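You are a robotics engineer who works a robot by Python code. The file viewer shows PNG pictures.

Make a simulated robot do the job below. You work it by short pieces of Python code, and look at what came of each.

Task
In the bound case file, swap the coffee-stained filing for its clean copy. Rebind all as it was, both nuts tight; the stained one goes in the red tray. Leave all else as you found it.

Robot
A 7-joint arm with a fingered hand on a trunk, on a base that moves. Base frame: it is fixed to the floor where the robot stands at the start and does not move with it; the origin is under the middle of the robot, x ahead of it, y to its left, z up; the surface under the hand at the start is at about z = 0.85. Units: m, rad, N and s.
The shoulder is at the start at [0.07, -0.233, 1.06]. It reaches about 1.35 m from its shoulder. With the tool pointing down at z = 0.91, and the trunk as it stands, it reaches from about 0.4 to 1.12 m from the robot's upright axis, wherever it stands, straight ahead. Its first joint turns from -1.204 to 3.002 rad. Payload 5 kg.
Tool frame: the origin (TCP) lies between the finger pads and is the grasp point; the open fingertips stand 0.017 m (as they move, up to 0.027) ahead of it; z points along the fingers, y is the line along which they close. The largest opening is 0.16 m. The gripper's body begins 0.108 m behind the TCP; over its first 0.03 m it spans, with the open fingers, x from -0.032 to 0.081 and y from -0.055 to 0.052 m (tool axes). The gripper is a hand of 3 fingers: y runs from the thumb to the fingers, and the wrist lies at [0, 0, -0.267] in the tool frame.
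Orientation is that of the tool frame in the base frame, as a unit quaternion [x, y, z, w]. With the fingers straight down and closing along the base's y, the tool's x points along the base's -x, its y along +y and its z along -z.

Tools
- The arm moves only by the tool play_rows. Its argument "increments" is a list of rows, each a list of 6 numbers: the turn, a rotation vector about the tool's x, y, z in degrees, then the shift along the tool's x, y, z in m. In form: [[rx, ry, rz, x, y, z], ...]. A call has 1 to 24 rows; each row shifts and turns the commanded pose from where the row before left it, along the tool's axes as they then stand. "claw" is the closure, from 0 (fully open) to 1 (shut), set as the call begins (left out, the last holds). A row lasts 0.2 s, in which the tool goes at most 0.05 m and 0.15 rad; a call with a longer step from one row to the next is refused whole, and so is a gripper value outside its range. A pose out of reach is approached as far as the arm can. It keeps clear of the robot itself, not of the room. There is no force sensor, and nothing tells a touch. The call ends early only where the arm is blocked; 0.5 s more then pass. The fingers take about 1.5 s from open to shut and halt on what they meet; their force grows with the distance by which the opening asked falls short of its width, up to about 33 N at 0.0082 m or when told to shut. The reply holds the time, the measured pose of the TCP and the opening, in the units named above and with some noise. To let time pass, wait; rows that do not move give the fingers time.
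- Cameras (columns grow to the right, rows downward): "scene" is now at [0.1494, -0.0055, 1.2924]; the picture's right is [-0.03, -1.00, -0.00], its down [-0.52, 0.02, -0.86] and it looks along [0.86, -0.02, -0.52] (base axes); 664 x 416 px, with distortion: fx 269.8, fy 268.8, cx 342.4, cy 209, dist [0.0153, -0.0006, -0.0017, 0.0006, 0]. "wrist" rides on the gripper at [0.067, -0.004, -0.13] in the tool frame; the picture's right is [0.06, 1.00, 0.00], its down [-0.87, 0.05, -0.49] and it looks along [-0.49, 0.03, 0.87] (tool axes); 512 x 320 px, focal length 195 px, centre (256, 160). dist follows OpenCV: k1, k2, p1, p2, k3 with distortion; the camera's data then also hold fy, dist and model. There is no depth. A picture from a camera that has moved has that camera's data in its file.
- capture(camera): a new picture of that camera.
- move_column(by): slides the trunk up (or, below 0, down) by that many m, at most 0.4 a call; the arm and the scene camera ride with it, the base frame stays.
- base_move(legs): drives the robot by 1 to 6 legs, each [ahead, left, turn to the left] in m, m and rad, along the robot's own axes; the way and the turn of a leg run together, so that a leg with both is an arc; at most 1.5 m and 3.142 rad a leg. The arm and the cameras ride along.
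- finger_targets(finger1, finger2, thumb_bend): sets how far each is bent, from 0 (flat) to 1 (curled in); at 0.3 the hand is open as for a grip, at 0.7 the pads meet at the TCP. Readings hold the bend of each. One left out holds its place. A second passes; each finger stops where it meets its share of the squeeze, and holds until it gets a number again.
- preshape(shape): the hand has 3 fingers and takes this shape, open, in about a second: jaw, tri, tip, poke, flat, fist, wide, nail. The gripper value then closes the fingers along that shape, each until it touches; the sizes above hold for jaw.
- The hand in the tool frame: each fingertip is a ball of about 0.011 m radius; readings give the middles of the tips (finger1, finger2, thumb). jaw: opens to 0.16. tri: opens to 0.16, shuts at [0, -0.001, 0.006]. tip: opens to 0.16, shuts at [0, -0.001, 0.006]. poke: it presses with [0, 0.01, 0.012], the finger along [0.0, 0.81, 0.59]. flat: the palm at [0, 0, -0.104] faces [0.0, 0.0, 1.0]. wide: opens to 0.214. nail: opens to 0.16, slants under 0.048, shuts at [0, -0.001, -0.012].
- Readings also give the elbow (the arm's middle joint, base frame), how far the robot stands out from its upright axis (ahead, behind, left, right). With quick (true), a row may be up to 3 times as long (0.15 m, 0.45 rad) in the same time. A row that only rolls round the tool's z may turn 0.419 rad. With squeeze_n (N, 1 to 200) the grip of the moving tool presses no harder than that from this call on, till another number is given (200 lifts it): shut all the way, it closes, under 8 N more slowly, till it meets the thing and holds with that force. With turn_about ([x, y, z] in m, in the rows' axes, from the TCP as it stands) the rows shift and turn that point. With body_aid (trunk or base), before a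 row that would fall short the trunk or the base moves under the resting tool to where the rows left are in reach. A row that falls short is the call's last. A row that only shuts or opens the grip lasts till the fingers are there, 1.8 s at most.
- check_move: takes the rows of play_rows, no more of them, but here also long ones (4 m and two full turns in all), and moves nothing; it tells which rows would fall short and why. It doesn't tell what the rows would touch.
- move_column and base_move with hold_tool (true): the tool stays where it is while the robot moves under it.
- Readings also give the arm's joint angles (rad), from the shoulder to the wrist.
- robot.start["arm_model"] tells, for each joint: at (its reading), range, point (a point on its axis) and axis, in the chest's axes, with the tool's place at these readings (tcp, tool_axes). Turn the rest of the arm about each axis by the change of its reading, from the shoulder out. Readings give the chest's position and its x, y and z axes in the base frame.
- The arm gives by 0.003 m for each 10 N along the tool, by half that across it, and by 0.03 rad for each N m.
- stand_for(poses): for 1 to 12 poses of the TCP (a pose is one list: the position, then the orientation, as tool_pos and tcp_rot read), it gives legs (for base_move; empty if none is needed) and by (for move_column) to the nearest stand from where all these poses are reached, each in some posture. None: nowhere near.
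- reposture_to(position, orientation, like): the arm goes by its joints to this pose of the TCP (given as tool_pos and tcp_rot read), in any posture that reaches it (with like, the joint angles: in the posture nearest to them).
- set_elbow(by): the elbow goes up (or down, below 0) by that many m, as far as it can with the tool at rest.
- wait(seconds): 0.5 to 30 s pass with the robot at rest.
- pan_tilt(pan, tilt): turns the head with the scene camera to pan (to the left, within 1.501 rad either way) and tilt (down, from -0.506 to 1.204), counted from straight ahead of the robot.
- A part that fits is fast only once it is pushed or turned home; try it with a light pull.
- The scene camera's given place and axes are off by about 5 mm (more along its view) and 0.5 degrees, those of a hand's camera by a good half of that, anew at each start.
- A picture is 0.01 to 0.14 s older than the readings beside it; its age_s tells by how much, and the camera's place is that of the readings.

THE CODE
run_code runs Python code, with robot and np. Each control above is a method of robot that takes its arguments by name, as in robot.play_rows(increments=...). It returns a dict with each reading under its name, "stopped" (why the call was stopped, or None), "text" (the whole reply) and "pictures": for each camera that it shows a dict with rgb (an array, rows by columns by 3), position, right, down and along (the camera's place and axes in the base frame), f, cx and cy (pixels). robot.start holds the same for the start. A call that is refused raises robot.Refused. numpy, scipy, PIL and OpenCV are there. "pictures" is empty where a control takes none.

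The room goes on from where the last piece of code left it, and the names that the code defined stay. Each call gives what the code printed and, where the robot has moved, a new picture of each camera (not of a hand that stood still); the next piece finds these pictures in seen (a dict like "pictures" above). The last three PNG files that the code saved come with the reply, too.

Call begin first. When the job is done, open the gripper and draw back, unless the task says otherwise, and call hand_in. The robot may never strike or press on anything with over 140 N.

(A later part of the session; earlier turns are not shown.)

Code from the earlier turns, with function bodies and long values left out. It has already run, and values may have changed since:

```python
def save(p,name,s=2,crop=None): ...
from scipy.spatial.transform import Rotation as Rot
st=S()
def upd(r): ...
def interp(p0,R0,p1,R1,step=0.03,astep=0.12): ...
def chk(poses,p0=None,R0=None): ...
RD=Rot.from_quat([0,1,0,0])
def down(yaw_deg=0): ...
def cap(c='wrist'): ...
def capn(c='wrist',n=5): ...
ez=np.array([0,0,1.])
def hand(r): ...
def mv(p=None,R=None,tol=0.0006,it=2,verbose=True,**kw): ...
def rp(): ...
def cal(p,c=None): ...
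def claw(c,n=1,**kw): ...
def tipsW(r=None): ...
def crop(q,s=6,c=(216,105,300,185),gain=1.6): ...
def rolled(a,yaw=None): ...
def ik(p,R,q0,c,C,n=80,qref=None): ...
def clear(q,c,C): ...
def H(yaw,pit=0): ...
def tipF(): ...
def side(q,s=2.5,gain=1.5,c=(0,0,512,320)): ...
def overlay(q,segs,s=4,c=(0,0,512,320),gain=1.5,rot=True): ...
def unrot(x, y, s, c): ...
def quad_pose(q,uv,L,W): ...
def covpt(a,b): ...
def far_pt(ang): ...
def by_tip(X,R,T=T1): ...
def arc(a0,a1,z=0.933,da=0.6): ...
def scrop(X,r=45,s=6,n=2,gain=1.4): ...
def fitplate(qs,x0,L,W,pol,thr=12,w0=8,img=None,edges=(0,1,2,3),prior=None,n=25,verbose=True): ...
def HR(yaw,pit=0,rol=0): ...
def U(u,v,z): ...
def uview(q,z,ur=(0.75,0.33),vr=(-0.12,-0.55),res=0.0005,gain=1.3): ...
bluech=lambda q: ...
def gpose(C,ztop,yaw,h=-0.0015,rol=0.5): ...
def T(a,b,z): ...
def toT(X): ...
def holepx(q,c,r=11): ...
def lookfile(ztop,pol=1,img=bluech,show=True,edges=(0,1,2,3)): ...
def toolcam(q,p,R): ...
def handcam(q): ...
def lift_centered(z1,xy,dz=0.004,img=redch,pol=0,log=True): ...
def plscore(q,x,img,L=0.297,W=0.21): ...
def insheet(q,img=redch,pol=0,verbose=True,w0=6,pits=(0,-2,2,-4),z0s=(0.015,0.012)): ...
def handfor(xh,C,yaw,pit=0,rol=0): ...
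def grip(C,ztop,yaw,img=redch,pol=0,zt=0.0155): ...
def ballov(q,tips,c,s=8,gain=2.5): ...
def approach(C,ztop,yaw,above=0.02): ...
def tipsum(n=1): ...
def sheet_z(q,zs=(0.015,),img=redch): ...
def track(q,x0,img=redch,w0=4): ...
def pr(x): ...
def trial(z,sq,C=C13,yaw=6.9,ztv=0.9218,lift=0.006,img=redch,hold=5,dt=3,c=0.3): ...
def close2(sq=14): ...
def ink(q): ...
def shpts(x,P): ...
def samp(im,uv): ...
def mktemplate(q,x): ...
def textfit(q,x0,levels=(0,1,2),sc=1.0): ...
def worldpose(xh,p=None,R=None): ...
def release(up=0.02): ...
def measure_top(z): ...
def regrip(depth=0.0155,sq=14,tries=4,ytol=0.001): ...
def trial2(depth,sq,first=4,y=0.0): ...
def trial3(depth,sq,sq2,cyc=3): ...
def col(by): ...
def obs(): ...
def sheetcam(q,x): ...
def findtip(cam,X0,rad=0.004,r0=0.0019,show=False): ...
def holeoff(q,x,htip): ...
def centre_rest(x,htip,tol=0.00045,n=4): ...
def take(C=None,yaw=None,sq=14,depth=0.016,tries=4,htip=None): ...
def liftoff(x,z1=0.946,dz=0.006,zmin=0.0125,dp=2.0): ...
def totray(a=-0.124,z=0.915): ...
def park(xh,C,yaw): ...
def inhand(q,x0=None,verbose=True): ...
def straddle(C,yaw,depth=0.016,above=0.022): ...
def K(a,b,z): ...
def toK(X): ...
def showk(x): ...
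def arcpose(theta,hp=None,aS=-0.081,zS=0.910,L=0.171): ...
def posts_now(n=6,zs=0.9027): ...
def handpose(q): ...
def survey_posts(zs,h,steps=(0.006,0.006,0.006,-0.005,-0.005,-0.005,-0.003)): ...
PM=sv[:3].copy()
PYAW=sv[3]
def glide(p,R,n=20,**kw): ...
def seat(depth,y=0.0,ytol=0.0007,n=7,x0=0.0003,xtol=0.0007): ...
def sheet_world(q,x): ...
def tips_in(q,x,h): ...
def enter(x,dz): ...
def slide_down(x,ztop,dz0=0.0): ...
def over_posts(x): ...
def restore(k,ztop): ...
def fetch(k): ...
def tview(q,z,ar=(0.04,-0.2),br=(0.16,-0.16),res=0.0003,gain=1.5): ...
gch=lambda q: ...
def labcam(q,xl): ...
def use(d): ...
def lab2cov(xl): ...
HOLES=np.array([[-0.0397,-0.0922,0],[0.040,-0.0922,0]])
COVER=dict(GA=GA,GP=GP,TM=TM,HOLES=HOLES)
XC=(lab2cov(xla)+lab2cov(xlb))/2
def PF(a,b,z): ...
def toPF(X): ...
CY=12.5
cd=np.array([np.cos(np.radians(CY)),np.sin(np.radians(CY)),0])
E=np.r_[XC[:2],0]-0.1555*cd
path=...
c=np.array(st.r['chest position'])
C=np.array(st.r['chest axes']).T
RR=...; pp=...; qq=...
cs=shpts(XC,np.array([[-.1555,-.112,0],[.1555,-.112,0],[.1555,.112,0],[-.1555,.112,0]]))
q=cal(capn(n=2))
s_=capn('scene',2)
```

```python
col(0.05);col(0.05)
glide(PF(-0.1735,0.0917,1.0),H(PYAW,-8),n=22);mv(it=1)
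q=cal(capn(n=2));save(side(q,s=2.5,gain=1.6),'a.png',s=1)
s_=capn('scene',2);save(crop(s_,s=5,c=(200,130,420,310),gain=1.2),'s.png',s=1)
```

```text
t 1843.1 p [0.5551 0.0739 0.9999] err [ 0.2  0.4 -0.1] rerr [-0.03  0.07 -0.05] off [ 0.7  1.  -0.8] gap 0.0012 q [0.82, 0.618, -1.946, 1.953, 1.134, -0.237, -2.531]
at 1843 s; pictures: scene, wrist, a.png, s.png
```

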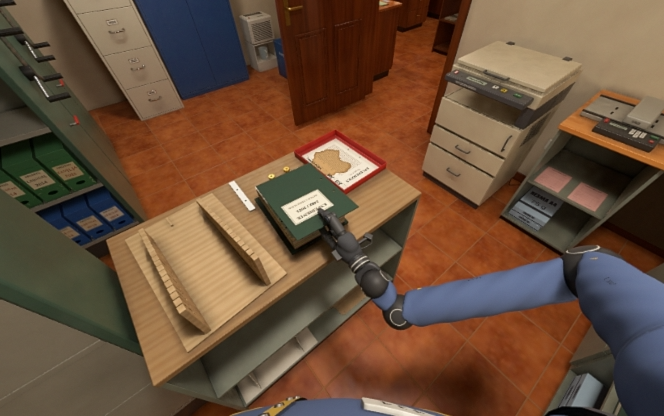

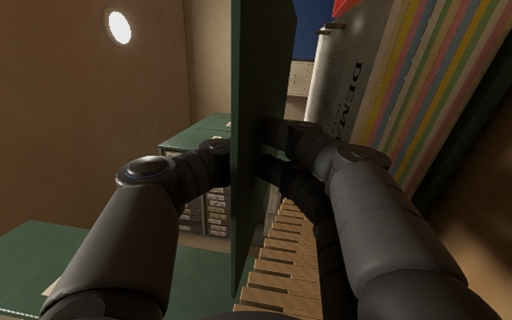

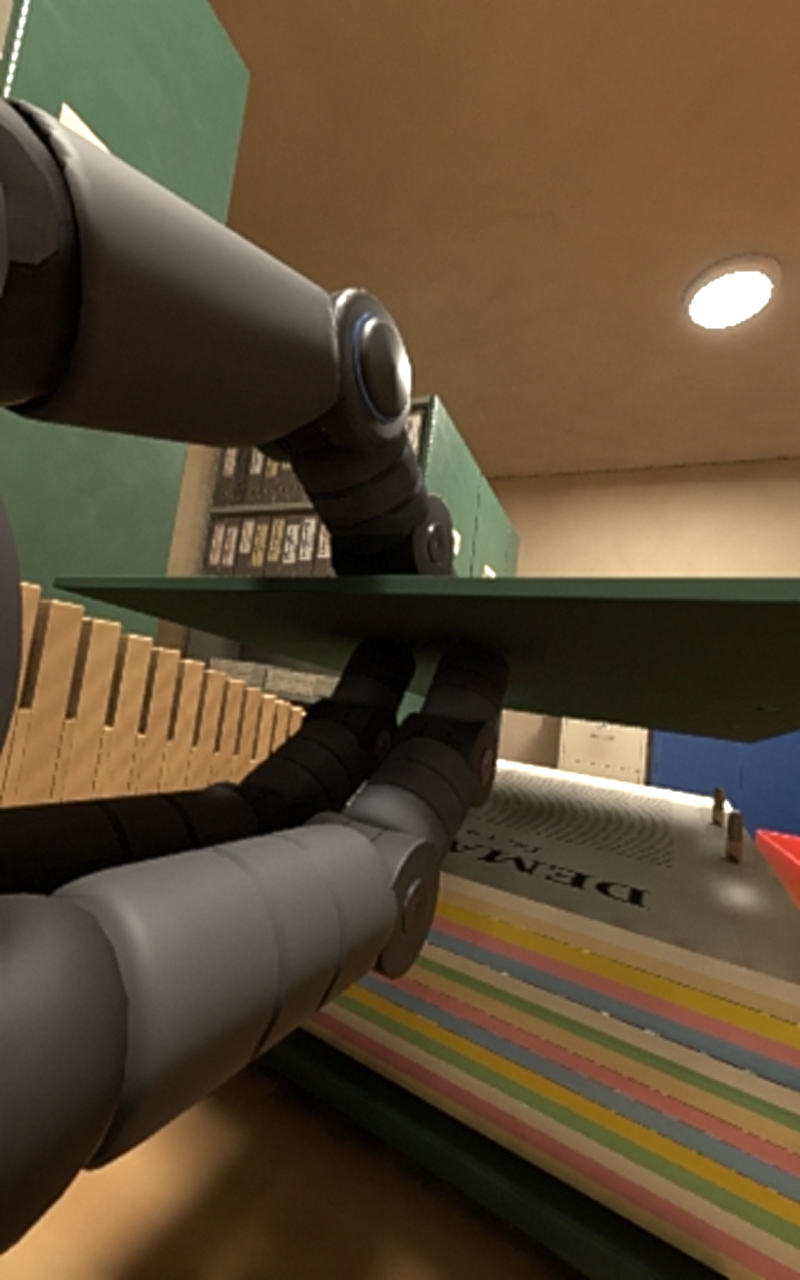

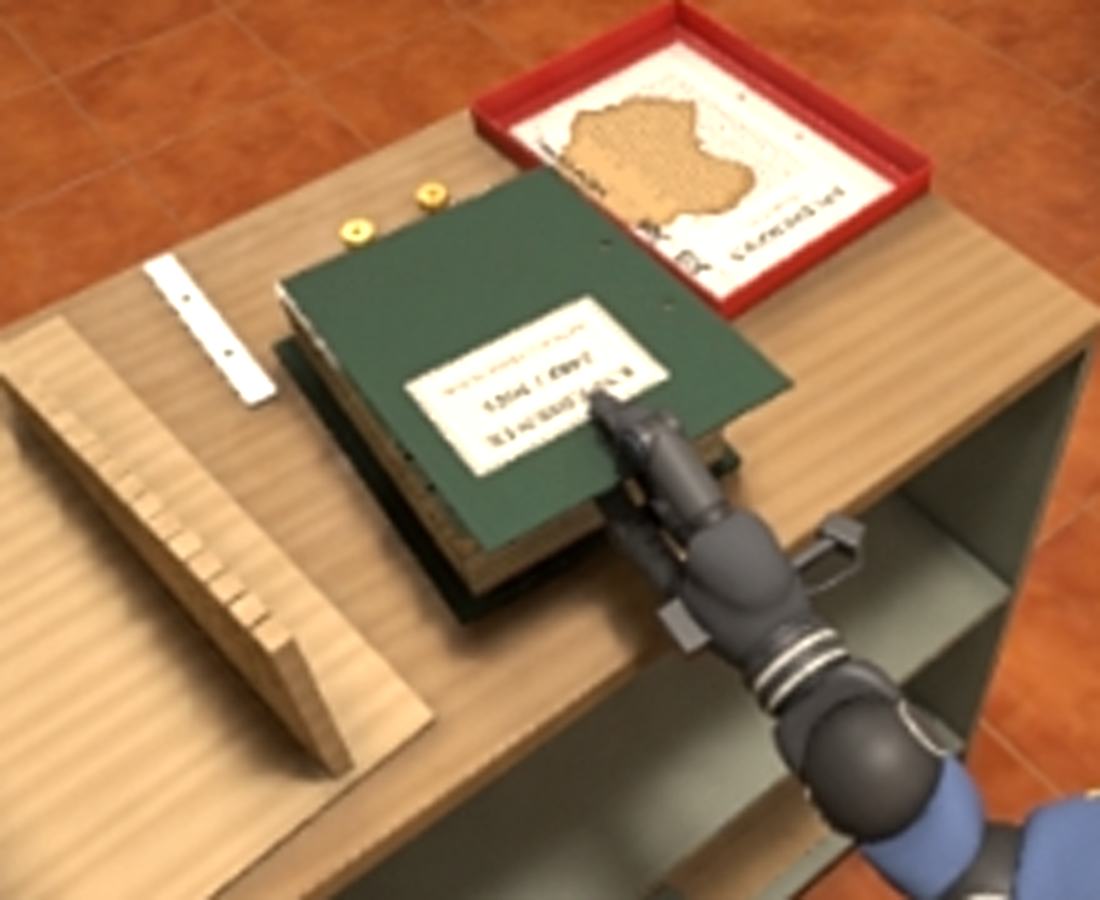

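```python
mv(PF(-0.1735,0.0917,0.965),HR(PYAW,-7,-5),it=0,step=0.007,astep=0.03)
qa_=cal(cap())
mv(PF(-0.1735,0.0917,0.948),HR(PYAW,-4,-6),it=0,step=0.004,astep=0.02)
qb_=cal(cap())
mv(PF(-0.1735,0.0917,0.941),HR(PYAW,0,-6),it=0,step=0.003,astep=0.02)
q=cal(capn(n=2));print([np.round(toPF(t),4) for t in tipsW()])
save(np.hstack([side(k,s=2.2,gain=1.8,c=(130,0,400,240)) for k in(qa_,qb_,q)]),'a.png',s=1)
s_=capn('scene',2);save(crop(s_,s=5,c=(200,130,420,310),gain=1.2),'s.png',s=1)
```

```text
t 1844.5 p [0.5545 0.0738 0.9647] err [-0.4  0.3 -0.3] rerr [0.12 0.14 0.21] off [ 0.7  1.  -0.8] gap 0.0012 q [0.805, 0.602, -1.965, 1.894, 1.138, -0.216, -2.58]
t 1845.9 p [0.5549 0.0732 0.9472] err [ 0.  -0.3 -0.8] rerr [ 0.05 -0.05  0.23] off [ 0.7  1.  -0.8] gap 0.0009 q [0.805, 0.606, -1.967, 1.892, 1.105, -0.255, -2.588]
t 1847.0 p [0.5538 0.0733 0.9423] err [-1.1 -0.2  1.3] rerr [0.03 0.03 0.06] off [ 0.7  1.  -0.8] gap 0.0008 q [0.82, 0.618, -1.963, 1.925, 1.056, -0.33, -2.585]
[array([-0.1688,  0.076 ,  0.9329]), array([-0.1687,  0.1054,  0.9295]), array([-0.1704,  0.0927,  0.9513])]
at 1847 s; pictures: scene, wrist, a.png, s.png
```

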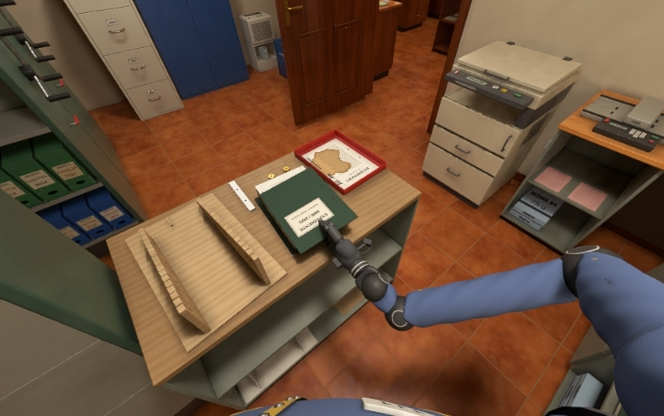

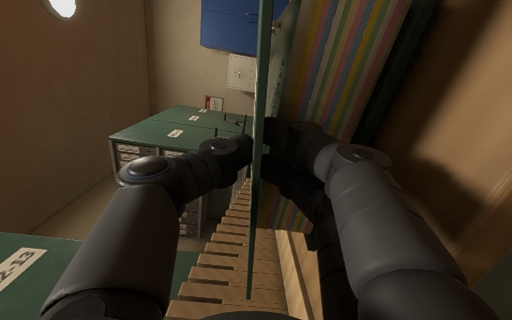

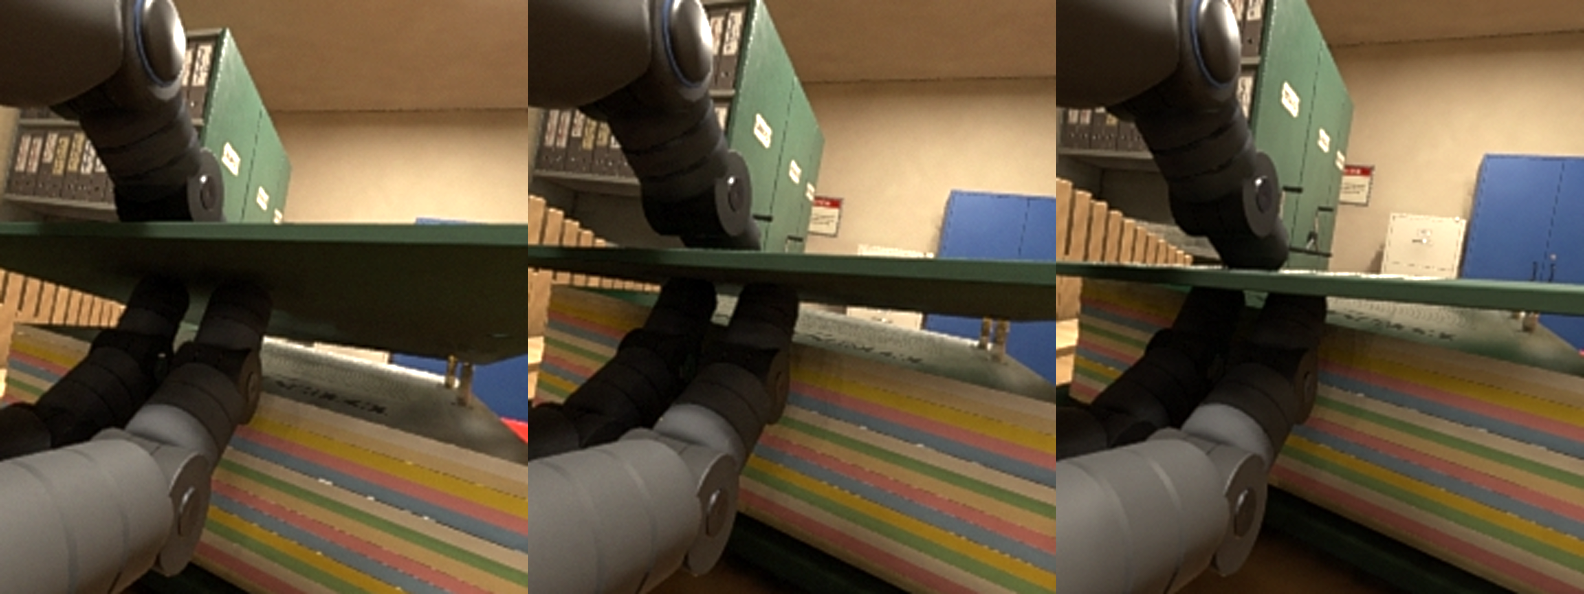

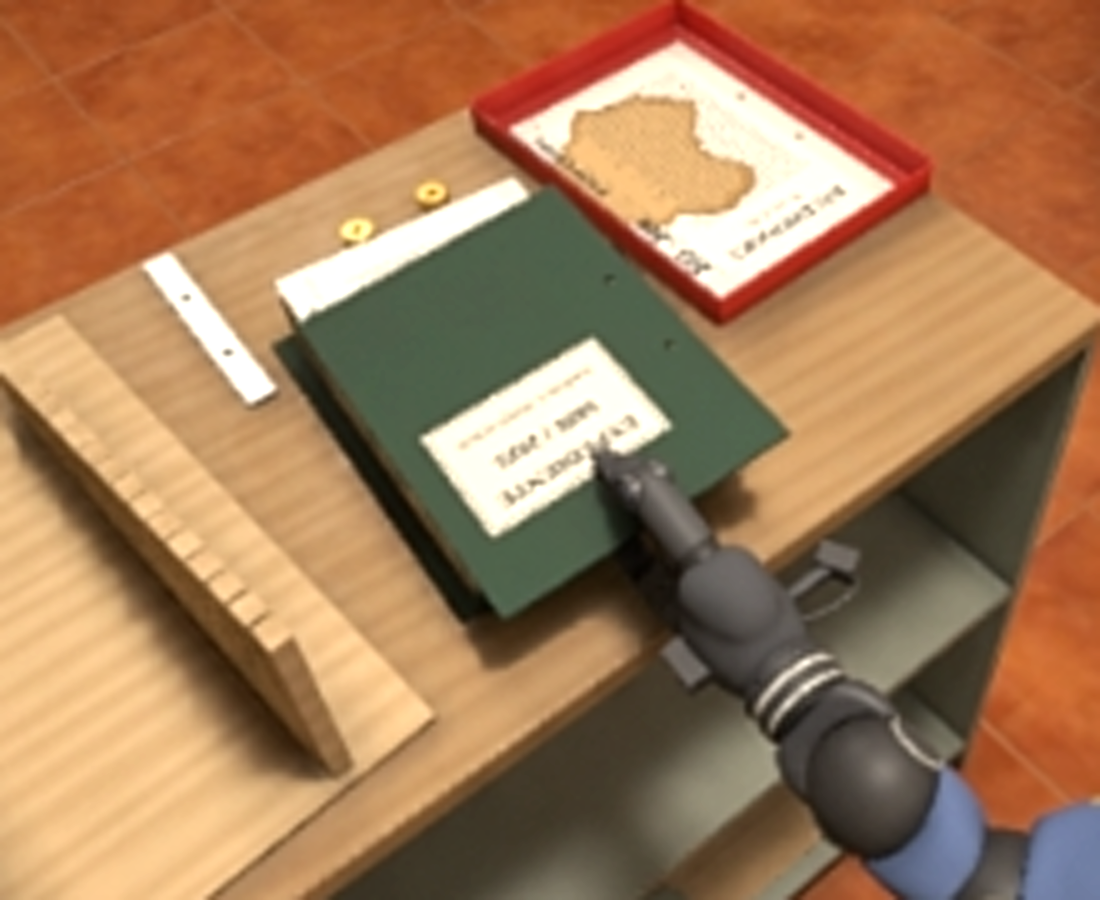

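```python
claw(0.92,n=2);claw(0.82,n=2)
qa_=cal(cap())
mv(PF(-0.215,0.0917,0.941),it=0,step=0.007,verbose=False);mv(PF(-0.26,0.0917,0.941),it=0,step=0.012)
qb_=cal(cap())
mv(PF(-0.25,0.0917,1.03),HR(PYAW,0,0),it=0,step=0.025,verbose=False)
mv(np.r_[0.52,0.04,1.06],H(7,45),it=0,step=0.03,astep=0.12,verbose=False)
mv(np.r_[0.56,0.05,1.08],down(97),it=0,step=0.03,astep=0.12,verbose=False)
save(np.hstack([side(k,s=2.2,gain=1.8,c=(130,0,400,240)) for k in(qa_,qb_)]),'b.png',s=1)
path=[(PF(-0.06,0.092,1.02),rolled(0,PYAW)),(PF(-0.062,0.092,0.925),rolled(-6,PYAW)),(PF(0,0.092,0.925),rolled(-6,PYAW))]
chk(path)
mv(*path[0],it=1,step=0.03,astep=0.14)
upd(robot.preshape(shape='wide'));upd(robot.finger_targets(finger1=0,finger2=0,thumb_bend=0));hand(st.r)
q=cal(capn(n=3));save(q,'a.png',s=2.5)
use(COVER)
xv,c=textfit(q,np.r_[PF(-0.062,0.0917,0.9445),Rot.from_euler('ZYX',[PYAW,0,-6],degrees=True).as_rotvec()],sc=0.8);print(toPF(xv[:3]),Rot.from_rotvec(xv[3:]).as_euler('ZYX',degrees=True),c,[toPF(h) for h in shpts(xv,HOLES)])
```

```text
jaw 0.0119 [0.67, 0.67, 0.67] [[0.0154, 0.017, 0.0064], [-0.0142, 0.0174, 0.0071], [-0.0001, -0.0182, 0.0046]]
jaw 0.0272 [0.63, 0.63, 0.63] [[0.0158, 0.0253, 0.006], [-0.0145, 0.0247, 0.006], [-0.0009, -0.0259, 0.005]]
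t 1852.4 p [0.4686 0.0632 0.9413] err [-0.4  0.3  0.3] rerr [-0.04  0.2   0.11] off [ 0.7  1.  -0.8] gap 0.0271 q [0.764, 0.716, -2.021, 2.037, 1.133, -0.251, -2.676]
every row is in reach
fingertips at the last pose, as now bent (base frame): [[0.709, 0.116, 0.917], [0.739, 0.119, 0.916], [0.73, 0.067, 0.923]]
t 1862.5 p [0.6663 0.088  1.0187] err [-1.2  0.2 -1.3] rerr [ 0.01 -0.11 -0.18] off [-1.1  1.2 -1.6] gap 0.0276 q [1.707, 0.089, -1.953, 1.515, -1.208, 0.15, 0.803]
fingers 0.2257 [0.01, 0.0, 0.0] [[0.0154, 0.1257, -0.016], [-0.0148, 0.1253, -0.0158], [-0.0004, -0.1152, -0.0104]]
[-0.0626  0.091   0.9449] [ 6.8902  0.1257 -6.1886] 0.990094599706168 [array([-0.1025, -0.0006,  0.9549]), array([-0.0228, -0.0008,  0.9548])]
at 1865 s; pictures: scene, wrist, b.png, a.png
```

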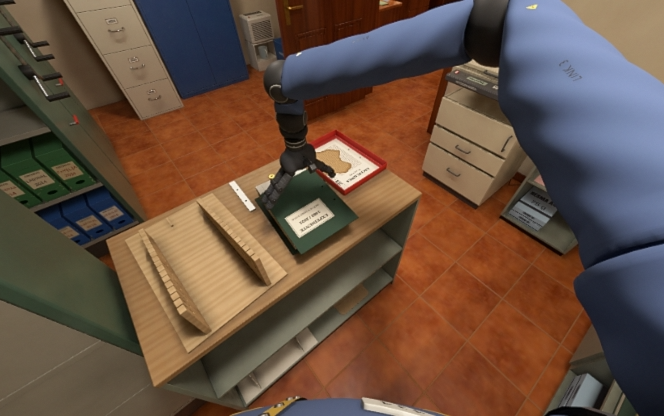

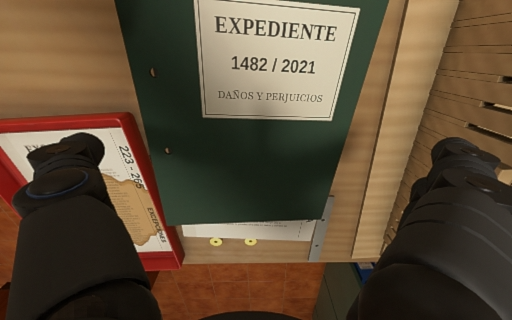

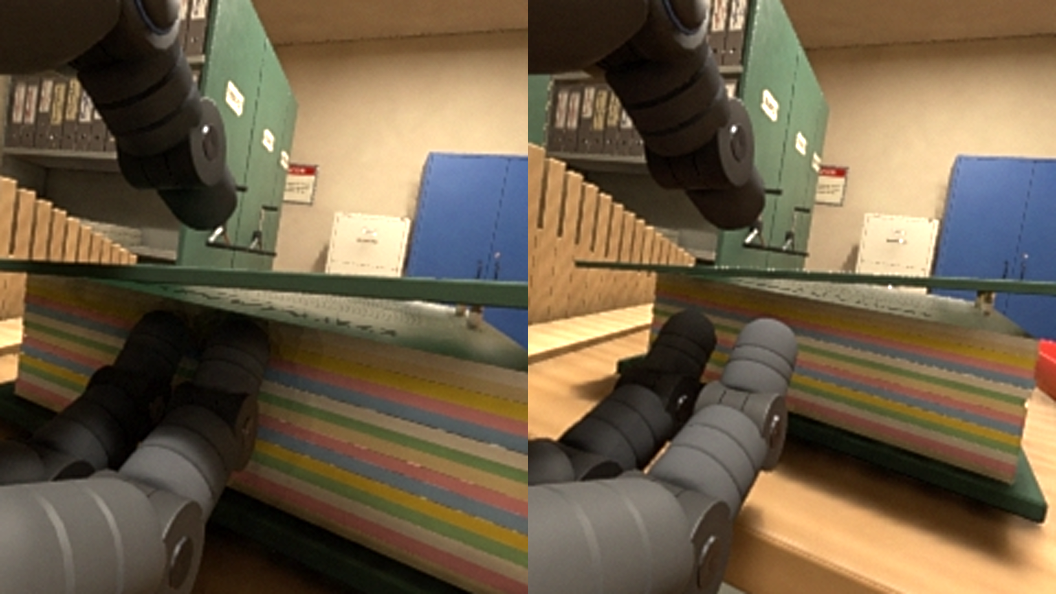

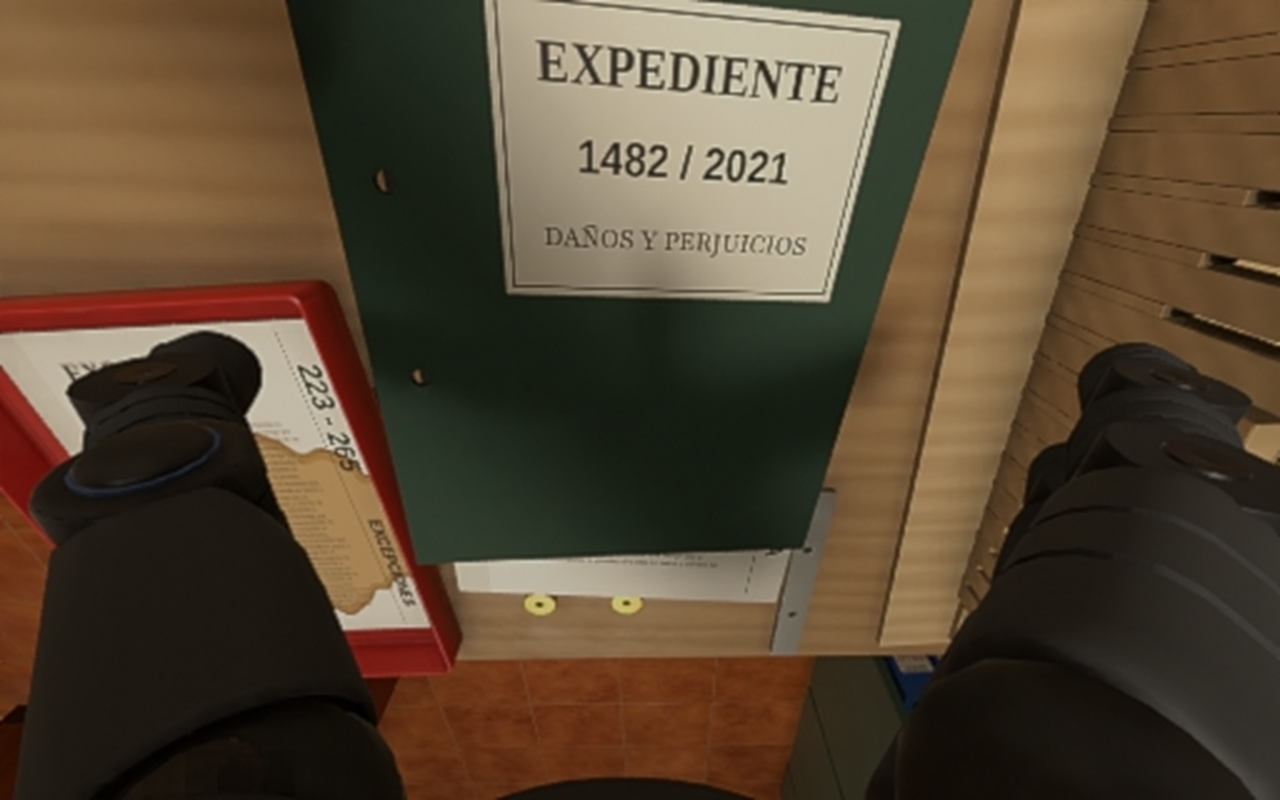

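```python
upd(robot.preshape(shape='wide'));upd(robot.finger_targets(finger1=0,finger2=0));hand(st.r)
CTHR=0.85
def handat(xv,y,z,a=0.0):
    Rh=Rot.from_euler('ZYX',[PYAW-0.1,0,-6.2],degrees=True);return xv[:3]-Rh.apply([a,y,z]),Rh*RD
mv(*handat(xv,0.0035,-0.012),it=1,step=0.02)
x=inhand(cal(cap()),np.r_[0,0.0035,-0.012,0,0,0]);Rh=st.dR*RD.inv()
mv(st.dp+Rh.apply(x[:3]-[0,0.0035,0.002]),it=0,step=0.004,verbose=False)
q=cal(cap());x=inhand(q,np.r_[0,0.0035,0.002,0,0,0]);save(q,'a.png',s=2.5);print(tipsum(),sheet_world(q,x)[0]-PM)
```

```text
fingers 0.2304 [0.0, 0.03, 0.0] [[0.0146, 0.1257, -0.0156], [-0.0147, 0.1223, -0.0112], [-0.0001, -0.1187, -0.0154]]
t 1868.2 p [0.6659 0.0844 0.9594] err [0.6 0.1 2.2] rerr [-0.24  0.12 -0.19] off [0.6 1.6 0.3] gap 0.2307 q [1.655, 0.023, -2.018, 1.473, -1.222, 0.045, 0.829]
in hand [  0.8   3.8 -12.4] rpy [ 0.33 -0.35  0.05] corr 0.99
in hand [-0.6  4.3  2.7] rpy [ 0.34 -0.37  0.09] corr 0.99
[ 125.7  124.3 -118.7  243.7] [-0.0614 -0.0078  0.0035]
at 1869 s; pictures: scene, wrist, a.png
```

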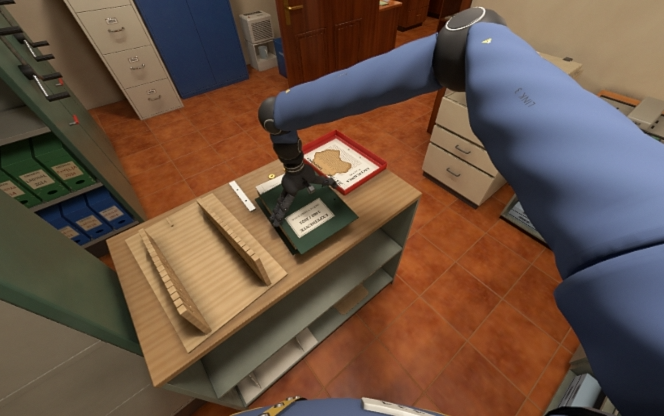

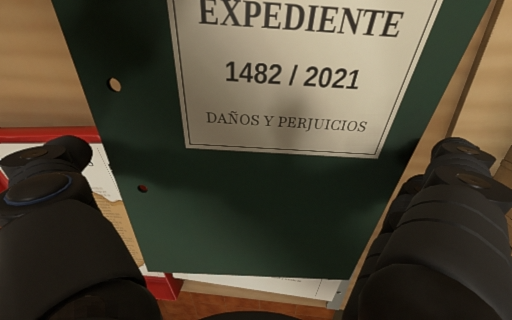

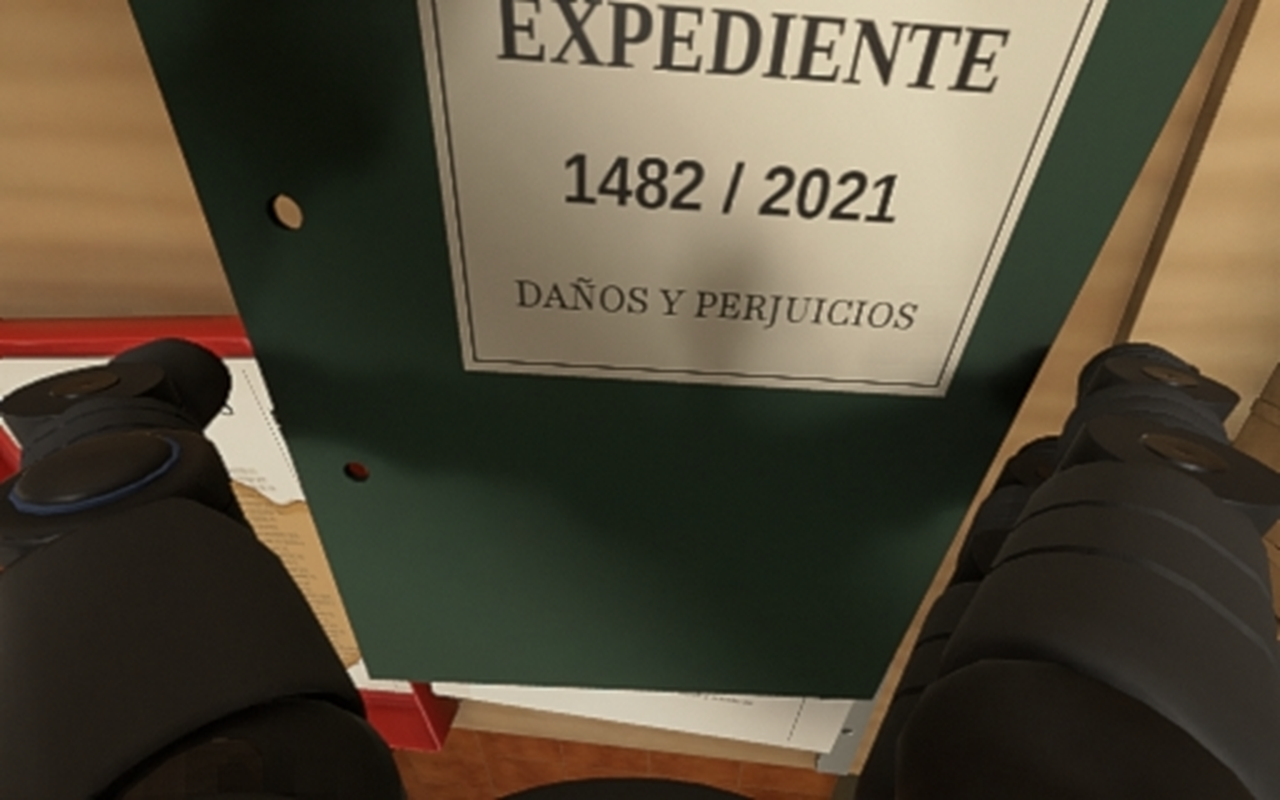

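```python
import inspect
q=cal(cap());x=inhand(q)
print(sheet_world(q,x), toPF(sheet_world(q,x)[0]))
save(q,'w.png',s=2.5)
p=capn('scene',2);save(p,'s.png',s=2)
hand(st.r)
print(st.p, st.dp, st.cp, st.off)
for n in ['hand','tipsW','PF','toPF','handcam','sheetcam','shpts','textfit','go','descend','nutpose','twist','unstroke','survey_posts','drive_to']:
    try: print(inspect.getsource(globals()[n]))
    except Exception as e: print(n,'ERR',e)
```

```text
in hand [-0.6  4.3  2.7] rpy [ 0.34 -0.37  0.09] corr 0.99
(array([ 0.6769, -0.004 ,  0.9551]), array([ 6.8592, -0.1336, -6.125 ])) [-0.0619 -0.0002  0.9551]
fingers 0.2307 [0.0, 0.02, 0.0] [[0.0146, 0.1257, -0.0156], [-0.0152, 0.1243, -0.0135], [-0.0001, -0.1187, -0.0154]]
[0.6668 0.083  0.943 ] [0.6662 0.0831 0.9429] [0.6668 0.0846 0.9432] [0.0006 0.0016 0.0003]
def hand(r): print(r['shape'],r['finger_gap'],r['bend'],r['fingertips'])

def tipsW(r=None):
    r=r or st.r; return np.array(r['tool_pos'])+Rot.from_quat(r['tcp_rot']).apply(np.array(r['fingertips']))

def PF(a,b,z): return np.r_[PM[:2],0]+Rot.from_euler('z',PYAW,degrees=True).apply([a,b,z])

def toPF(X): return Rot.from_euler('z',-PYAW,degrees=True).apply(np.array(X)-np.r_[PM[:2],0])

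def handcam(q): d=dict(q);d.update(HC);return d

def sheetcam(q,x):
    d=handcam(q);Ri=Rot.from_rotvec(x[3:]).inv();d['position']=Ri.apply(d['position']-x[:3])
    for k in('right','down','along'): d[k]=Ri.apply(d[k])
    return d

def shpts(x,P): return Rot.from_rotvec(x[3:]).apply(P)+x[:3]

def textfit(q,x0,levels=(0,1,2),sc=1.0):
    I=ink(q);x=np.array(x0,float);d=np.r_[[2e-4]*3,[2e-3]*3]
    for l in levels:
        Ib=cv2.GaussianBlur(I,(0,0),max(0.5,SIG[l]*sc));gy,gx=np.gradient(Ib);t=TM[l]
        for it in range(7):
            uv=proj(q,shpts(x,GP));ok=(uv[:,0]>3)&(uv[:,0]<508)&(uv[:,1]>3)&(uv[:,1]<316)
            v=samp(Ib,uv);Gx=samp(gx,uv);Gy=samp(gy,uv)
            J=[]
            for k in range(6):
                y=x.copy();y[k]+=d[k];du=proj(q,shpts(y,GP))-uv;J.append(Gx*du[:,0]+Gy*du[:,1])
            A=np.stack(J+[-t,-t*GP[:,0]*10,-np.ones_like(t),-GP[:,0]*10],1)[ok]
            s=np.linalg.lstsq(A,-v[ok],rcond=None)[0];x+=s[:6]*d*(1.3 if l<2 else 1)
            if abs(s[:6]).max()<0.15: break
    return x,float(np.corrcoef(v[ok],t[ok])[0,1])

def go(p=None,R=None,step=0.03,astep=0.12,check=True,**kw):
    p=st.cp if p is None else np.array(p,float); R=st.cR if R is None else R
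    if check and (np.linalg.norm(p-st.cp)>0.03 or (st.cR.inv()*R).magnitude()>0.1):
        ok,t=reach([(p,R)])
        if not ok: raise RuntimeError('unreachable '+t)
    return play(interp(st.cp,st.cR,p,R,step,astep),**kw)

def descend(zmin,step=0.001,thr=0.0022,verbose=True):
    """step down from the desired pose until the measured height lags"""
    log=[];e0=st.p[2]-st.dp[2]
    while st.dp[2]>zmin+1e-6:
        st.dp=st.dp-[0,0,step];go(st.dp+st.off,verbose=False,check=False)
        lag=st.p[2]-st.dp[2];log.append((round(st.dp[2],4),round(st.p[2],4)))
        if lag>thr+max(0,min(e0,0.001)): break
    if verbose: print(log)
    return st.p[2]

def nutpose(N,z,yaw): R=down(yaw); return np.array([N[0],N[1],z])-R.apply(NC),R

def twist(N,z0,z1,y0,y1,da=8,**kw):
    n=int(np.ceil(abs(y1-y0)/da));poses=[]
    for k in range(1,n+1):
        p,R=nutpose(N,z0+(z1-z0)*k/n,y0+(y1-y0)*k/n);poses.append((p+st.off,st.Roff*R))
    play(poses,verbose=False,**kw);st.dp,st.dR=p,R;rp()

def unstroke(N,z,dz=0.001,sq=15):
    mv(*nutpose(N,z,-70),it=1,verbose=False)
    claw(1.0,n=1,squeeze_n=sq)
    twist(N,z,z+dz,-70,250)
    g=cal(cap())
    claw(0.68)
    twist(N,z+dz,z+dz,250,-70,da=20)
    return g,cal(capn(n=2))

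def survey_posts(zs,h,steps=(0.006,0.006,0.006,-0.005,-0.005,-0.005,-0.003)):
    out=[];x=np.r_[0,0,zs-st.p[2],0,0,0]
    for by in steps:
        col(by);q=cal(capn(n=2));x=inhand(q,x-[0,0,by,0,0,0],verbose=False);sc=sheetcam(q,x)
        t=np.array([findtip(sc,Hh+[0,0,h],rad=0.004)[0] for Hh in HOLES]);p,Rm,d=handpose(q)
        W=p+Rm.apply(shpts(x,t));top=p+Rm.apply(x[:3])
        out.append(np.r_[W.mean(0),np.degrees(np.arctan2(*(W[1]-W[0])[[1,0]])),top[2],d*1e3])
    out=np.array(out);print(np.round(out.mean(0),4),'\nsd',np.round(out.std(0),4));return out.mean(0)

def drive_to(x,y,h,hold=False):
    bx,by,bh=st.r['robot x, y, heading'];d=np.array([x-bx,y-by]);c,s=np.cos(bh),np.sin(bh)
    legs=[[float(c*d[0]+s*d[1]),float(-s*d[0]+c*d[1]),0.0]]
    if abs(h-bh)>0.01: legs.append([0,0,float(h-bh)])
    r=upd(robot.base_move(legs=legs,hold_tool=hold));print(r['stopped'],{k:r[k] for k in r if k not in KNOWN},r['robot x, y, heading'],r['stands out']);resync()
at 1869 s; pictures: w.png, s.png
```

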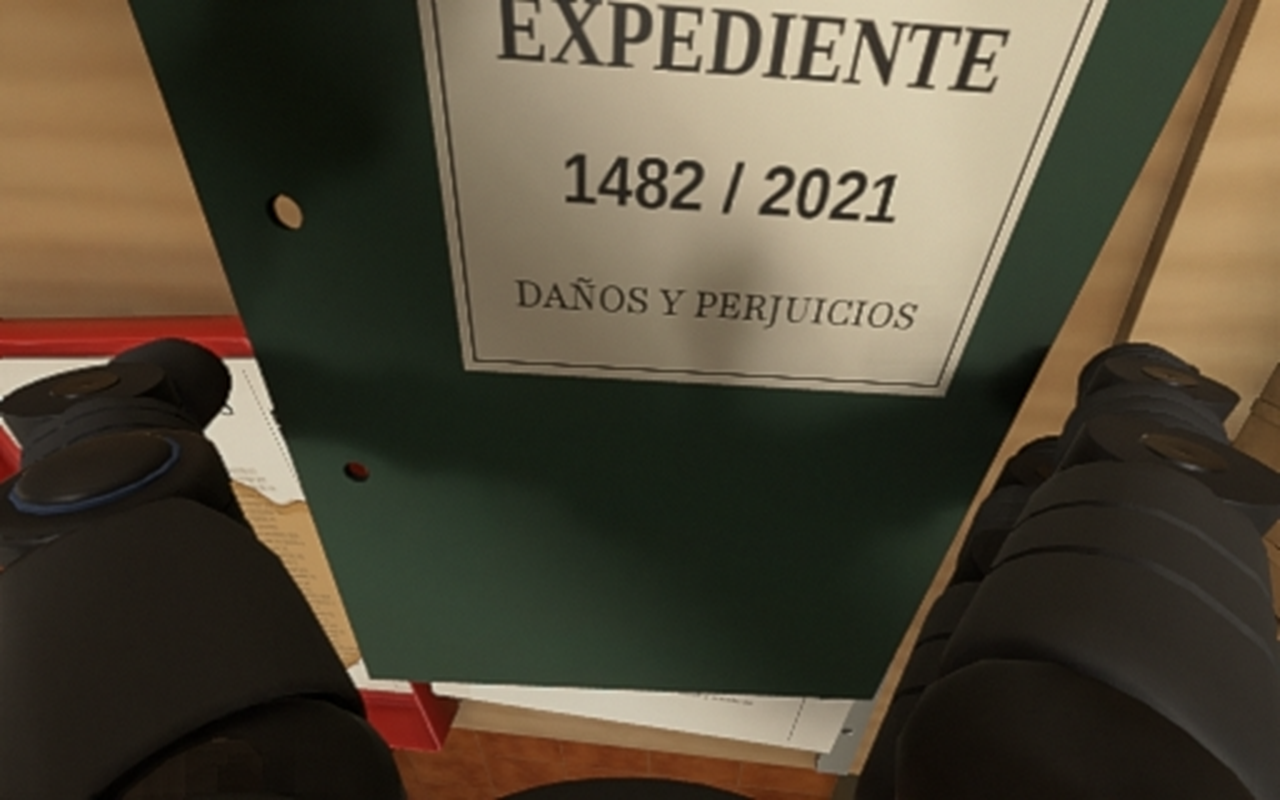

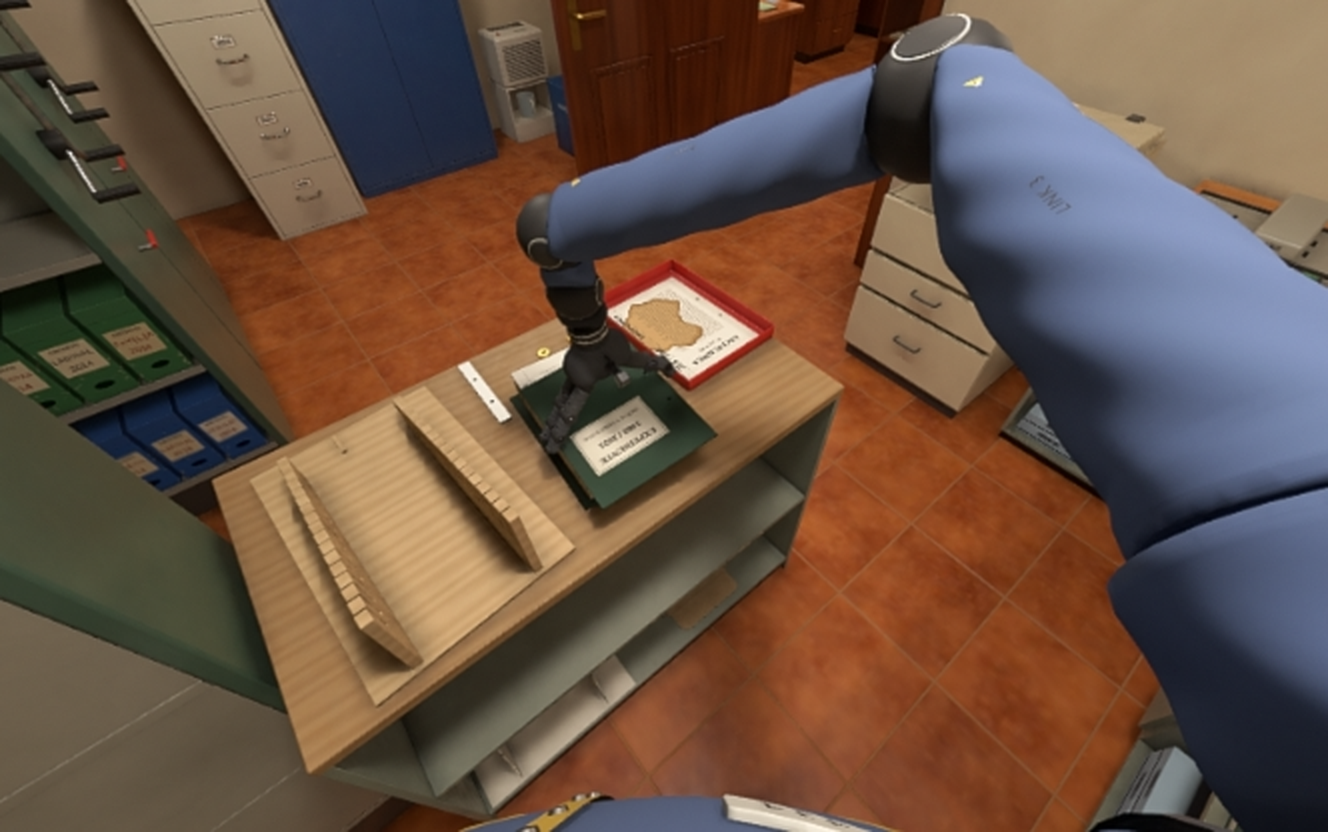

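```python
for by in (-0.005,-0.004,-0.0035):
    col(by);q=cal(cap());x=inhand(q,x-[0,0,by,0,0,0]);W=sheet_world(q,x);print(np.round(toPF(W[0]),4),np.round(W[1],2))
save(q,'w.png',s=2.5);hand(st.r)
```

```text
in hand [-0.4  3.6  6.9] rpy [ 0.28 -0.31  0.07] corr 0.98
[-0.0612 -0.0003  0.9554] [ 6.88 -0.17 -6.17]
in hand [-0.4  3.1 11.1] rpy [ 0.27 -0.32  0.07] corr 0.98
[-0.0617 -0.0001  0.9556] [ 6.87 -0.18 -6.18]
in hand [-0.1  2.5 14.6] rpy [ 0.47 -0.37  0.01] corr 0.98
[-0.0608 -0.0002  0.9551] [ 6.9  -0.16 -6.09]
fingers 0.2319 [0.0, 0.0, 0.0] [[0.0146, 0.1257, -0.0156], [-0.0147, 0.1281, -0.0179], [-0.0005, -0.1204, -0.0167]]
at 1872 s; pictures: scene, wrist, w.png
```

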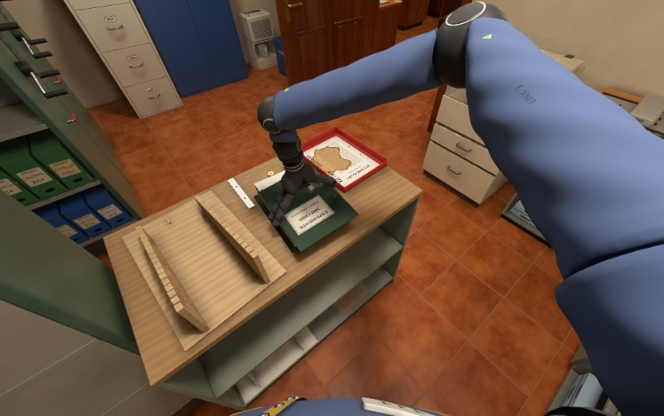

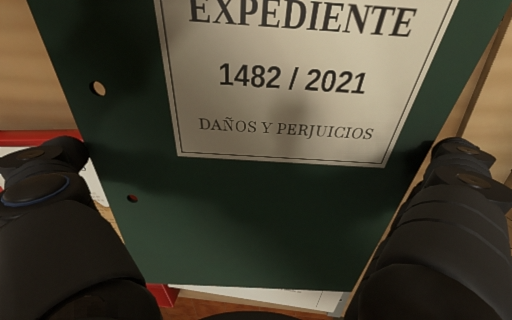

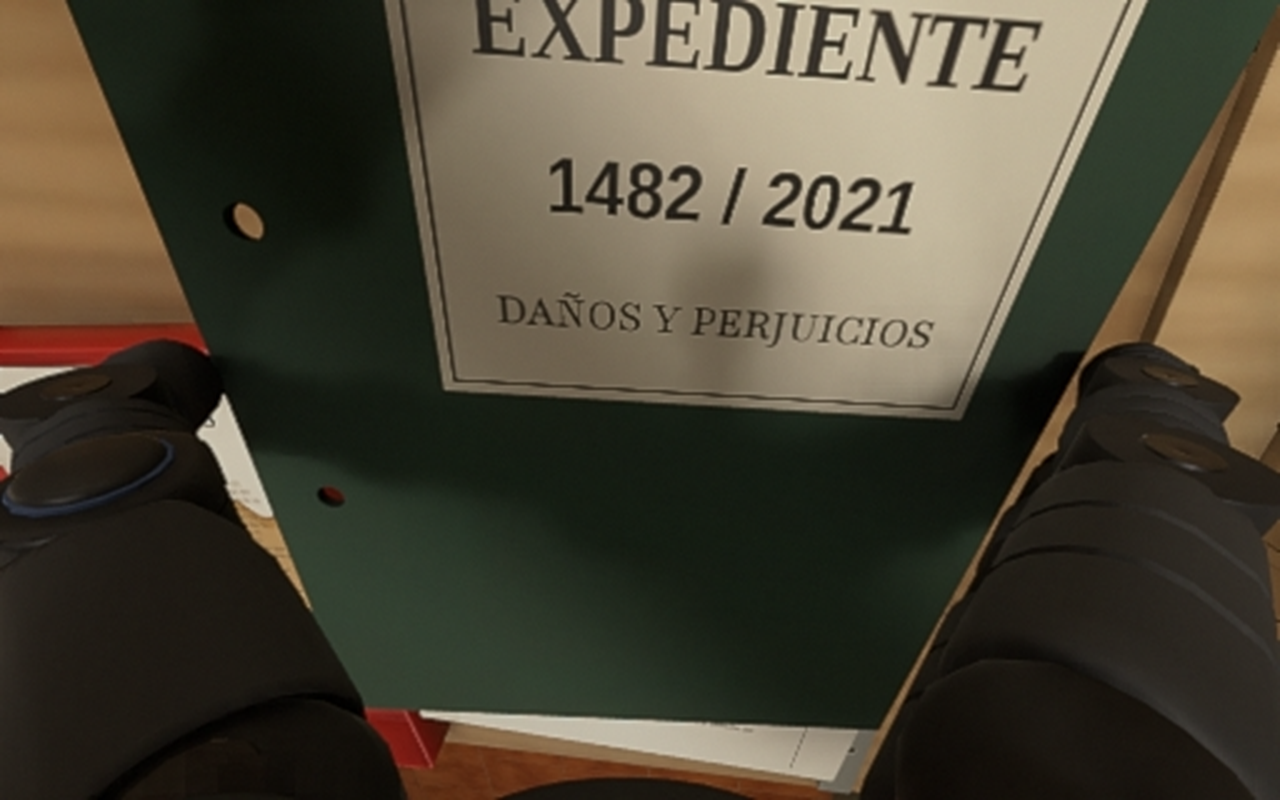

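```python
for by in (-0.002,-0.0015):
    col(by);q=cal(cap());x=inhand(q,x-[0,0,by,0,0,0]);W=sheet_world(q,x);print(np.round(toPF(W[0]),4),np.round(W[1],2));hand(st.r)
save(q,'w.png',s=2.5)
```

```text
in hand [-0.2  2.5 15.9] rpy [ 0.6  -0.34  0.07] corr 0.98
[-0.0624  0.0005  0.9556] [ 6.89 -0.13 -6.21]
fingers 0.2319 [0.0, 0.0, 0.0] [[0.0146, 0.1257, -0.0156], [-0.0152, 0.1266, -0.0172], [-0.0005, -0.1204, -0.0167]]
in hand [-0.4  2.7 17.3] rpy [ 0.59 -0.32  0.09] corr 0.98
[-0.062   0.0003  0.9549] [ 6.89 -0.05 -6.18]
fingers 0.2325 [0.0, 0.0, 0.0] [[0.0152, 0.1269, -0.0166], [-0.0152, 0.1283, -0.0176], [0.0009, -0.1212, -0.0173]]
at 1873 s; pictures: scene, wrist, w.png
```

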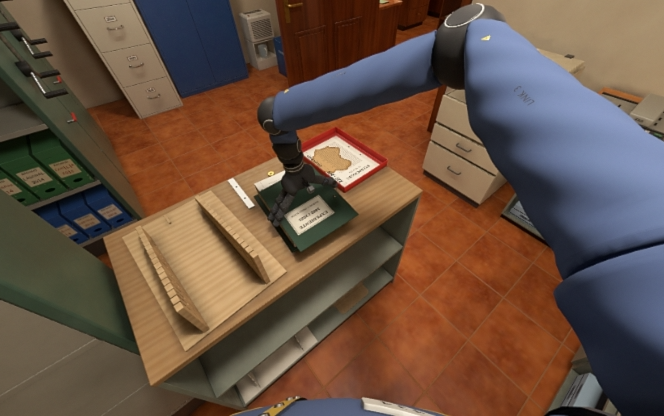

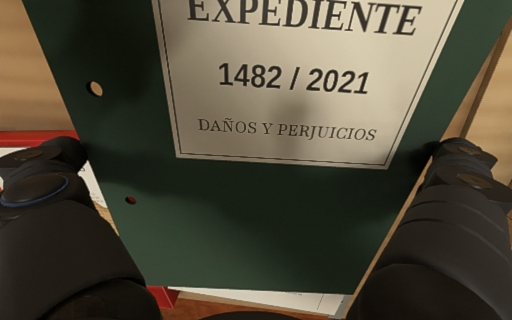

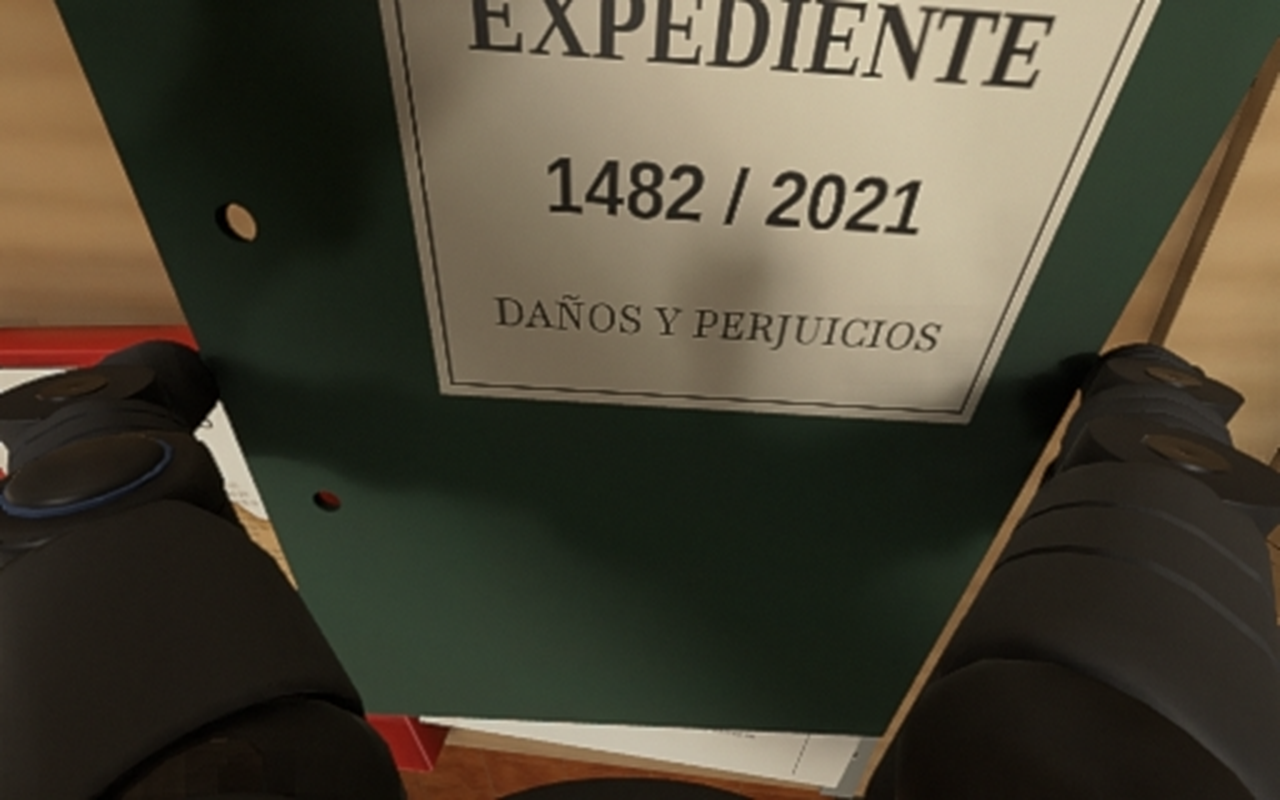

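```python
def look(x,n=1):
    q=cal(capn(n=n)) if n>1 else cal(cap());x=inhand(q,x);W=sheet_world(q,x);print('  holes',np.round(toPF(W[0]),4),np.round(W[1],2),st.r['finger_gap'],st.r['fingertips']);return q,x,W
col(0.001);q,x,W=look(x)
AX=Rot.from_euler('z',PYAW,degrees=True).apply([1,0,0]);BX=Rot.from_euler('z',PYAW,degrees=True).apply([0,1,0])
glide(st.dp+AX*0.010,st.dR,n=8);q,x,W=look(x)
save(q,'w.png',s=2.5)
```

```text
in hand [-0.5  2.7 16.9] rpy [ 0.54 -0.33  0.08] corr 0.98
  holes [-0.0619  0.0004  0.9548] [ 6.89 -0.06 -6.14] 0.2324 [[0.0157, 0.1261, -0.0162], [-0.0148, 0.1265, -0.0169], [0.0009, -0.1212, -0.0173]]
in hand [-6.9  4.1 17.1] rpy [ 0.31 -0.26  0.51] corr 0.98
  holes [-0.0576  0.001   0.956 ] [ 7.36 -0.05 -6.16] 0.2324 [[0.0148, 0.127, -0.0178], [-0.0148, 0.1265, -0.0169], [-0.0007, -0.1199, -0.0161]]
at 1876 s; pictures: scene, wrist, w.png
```

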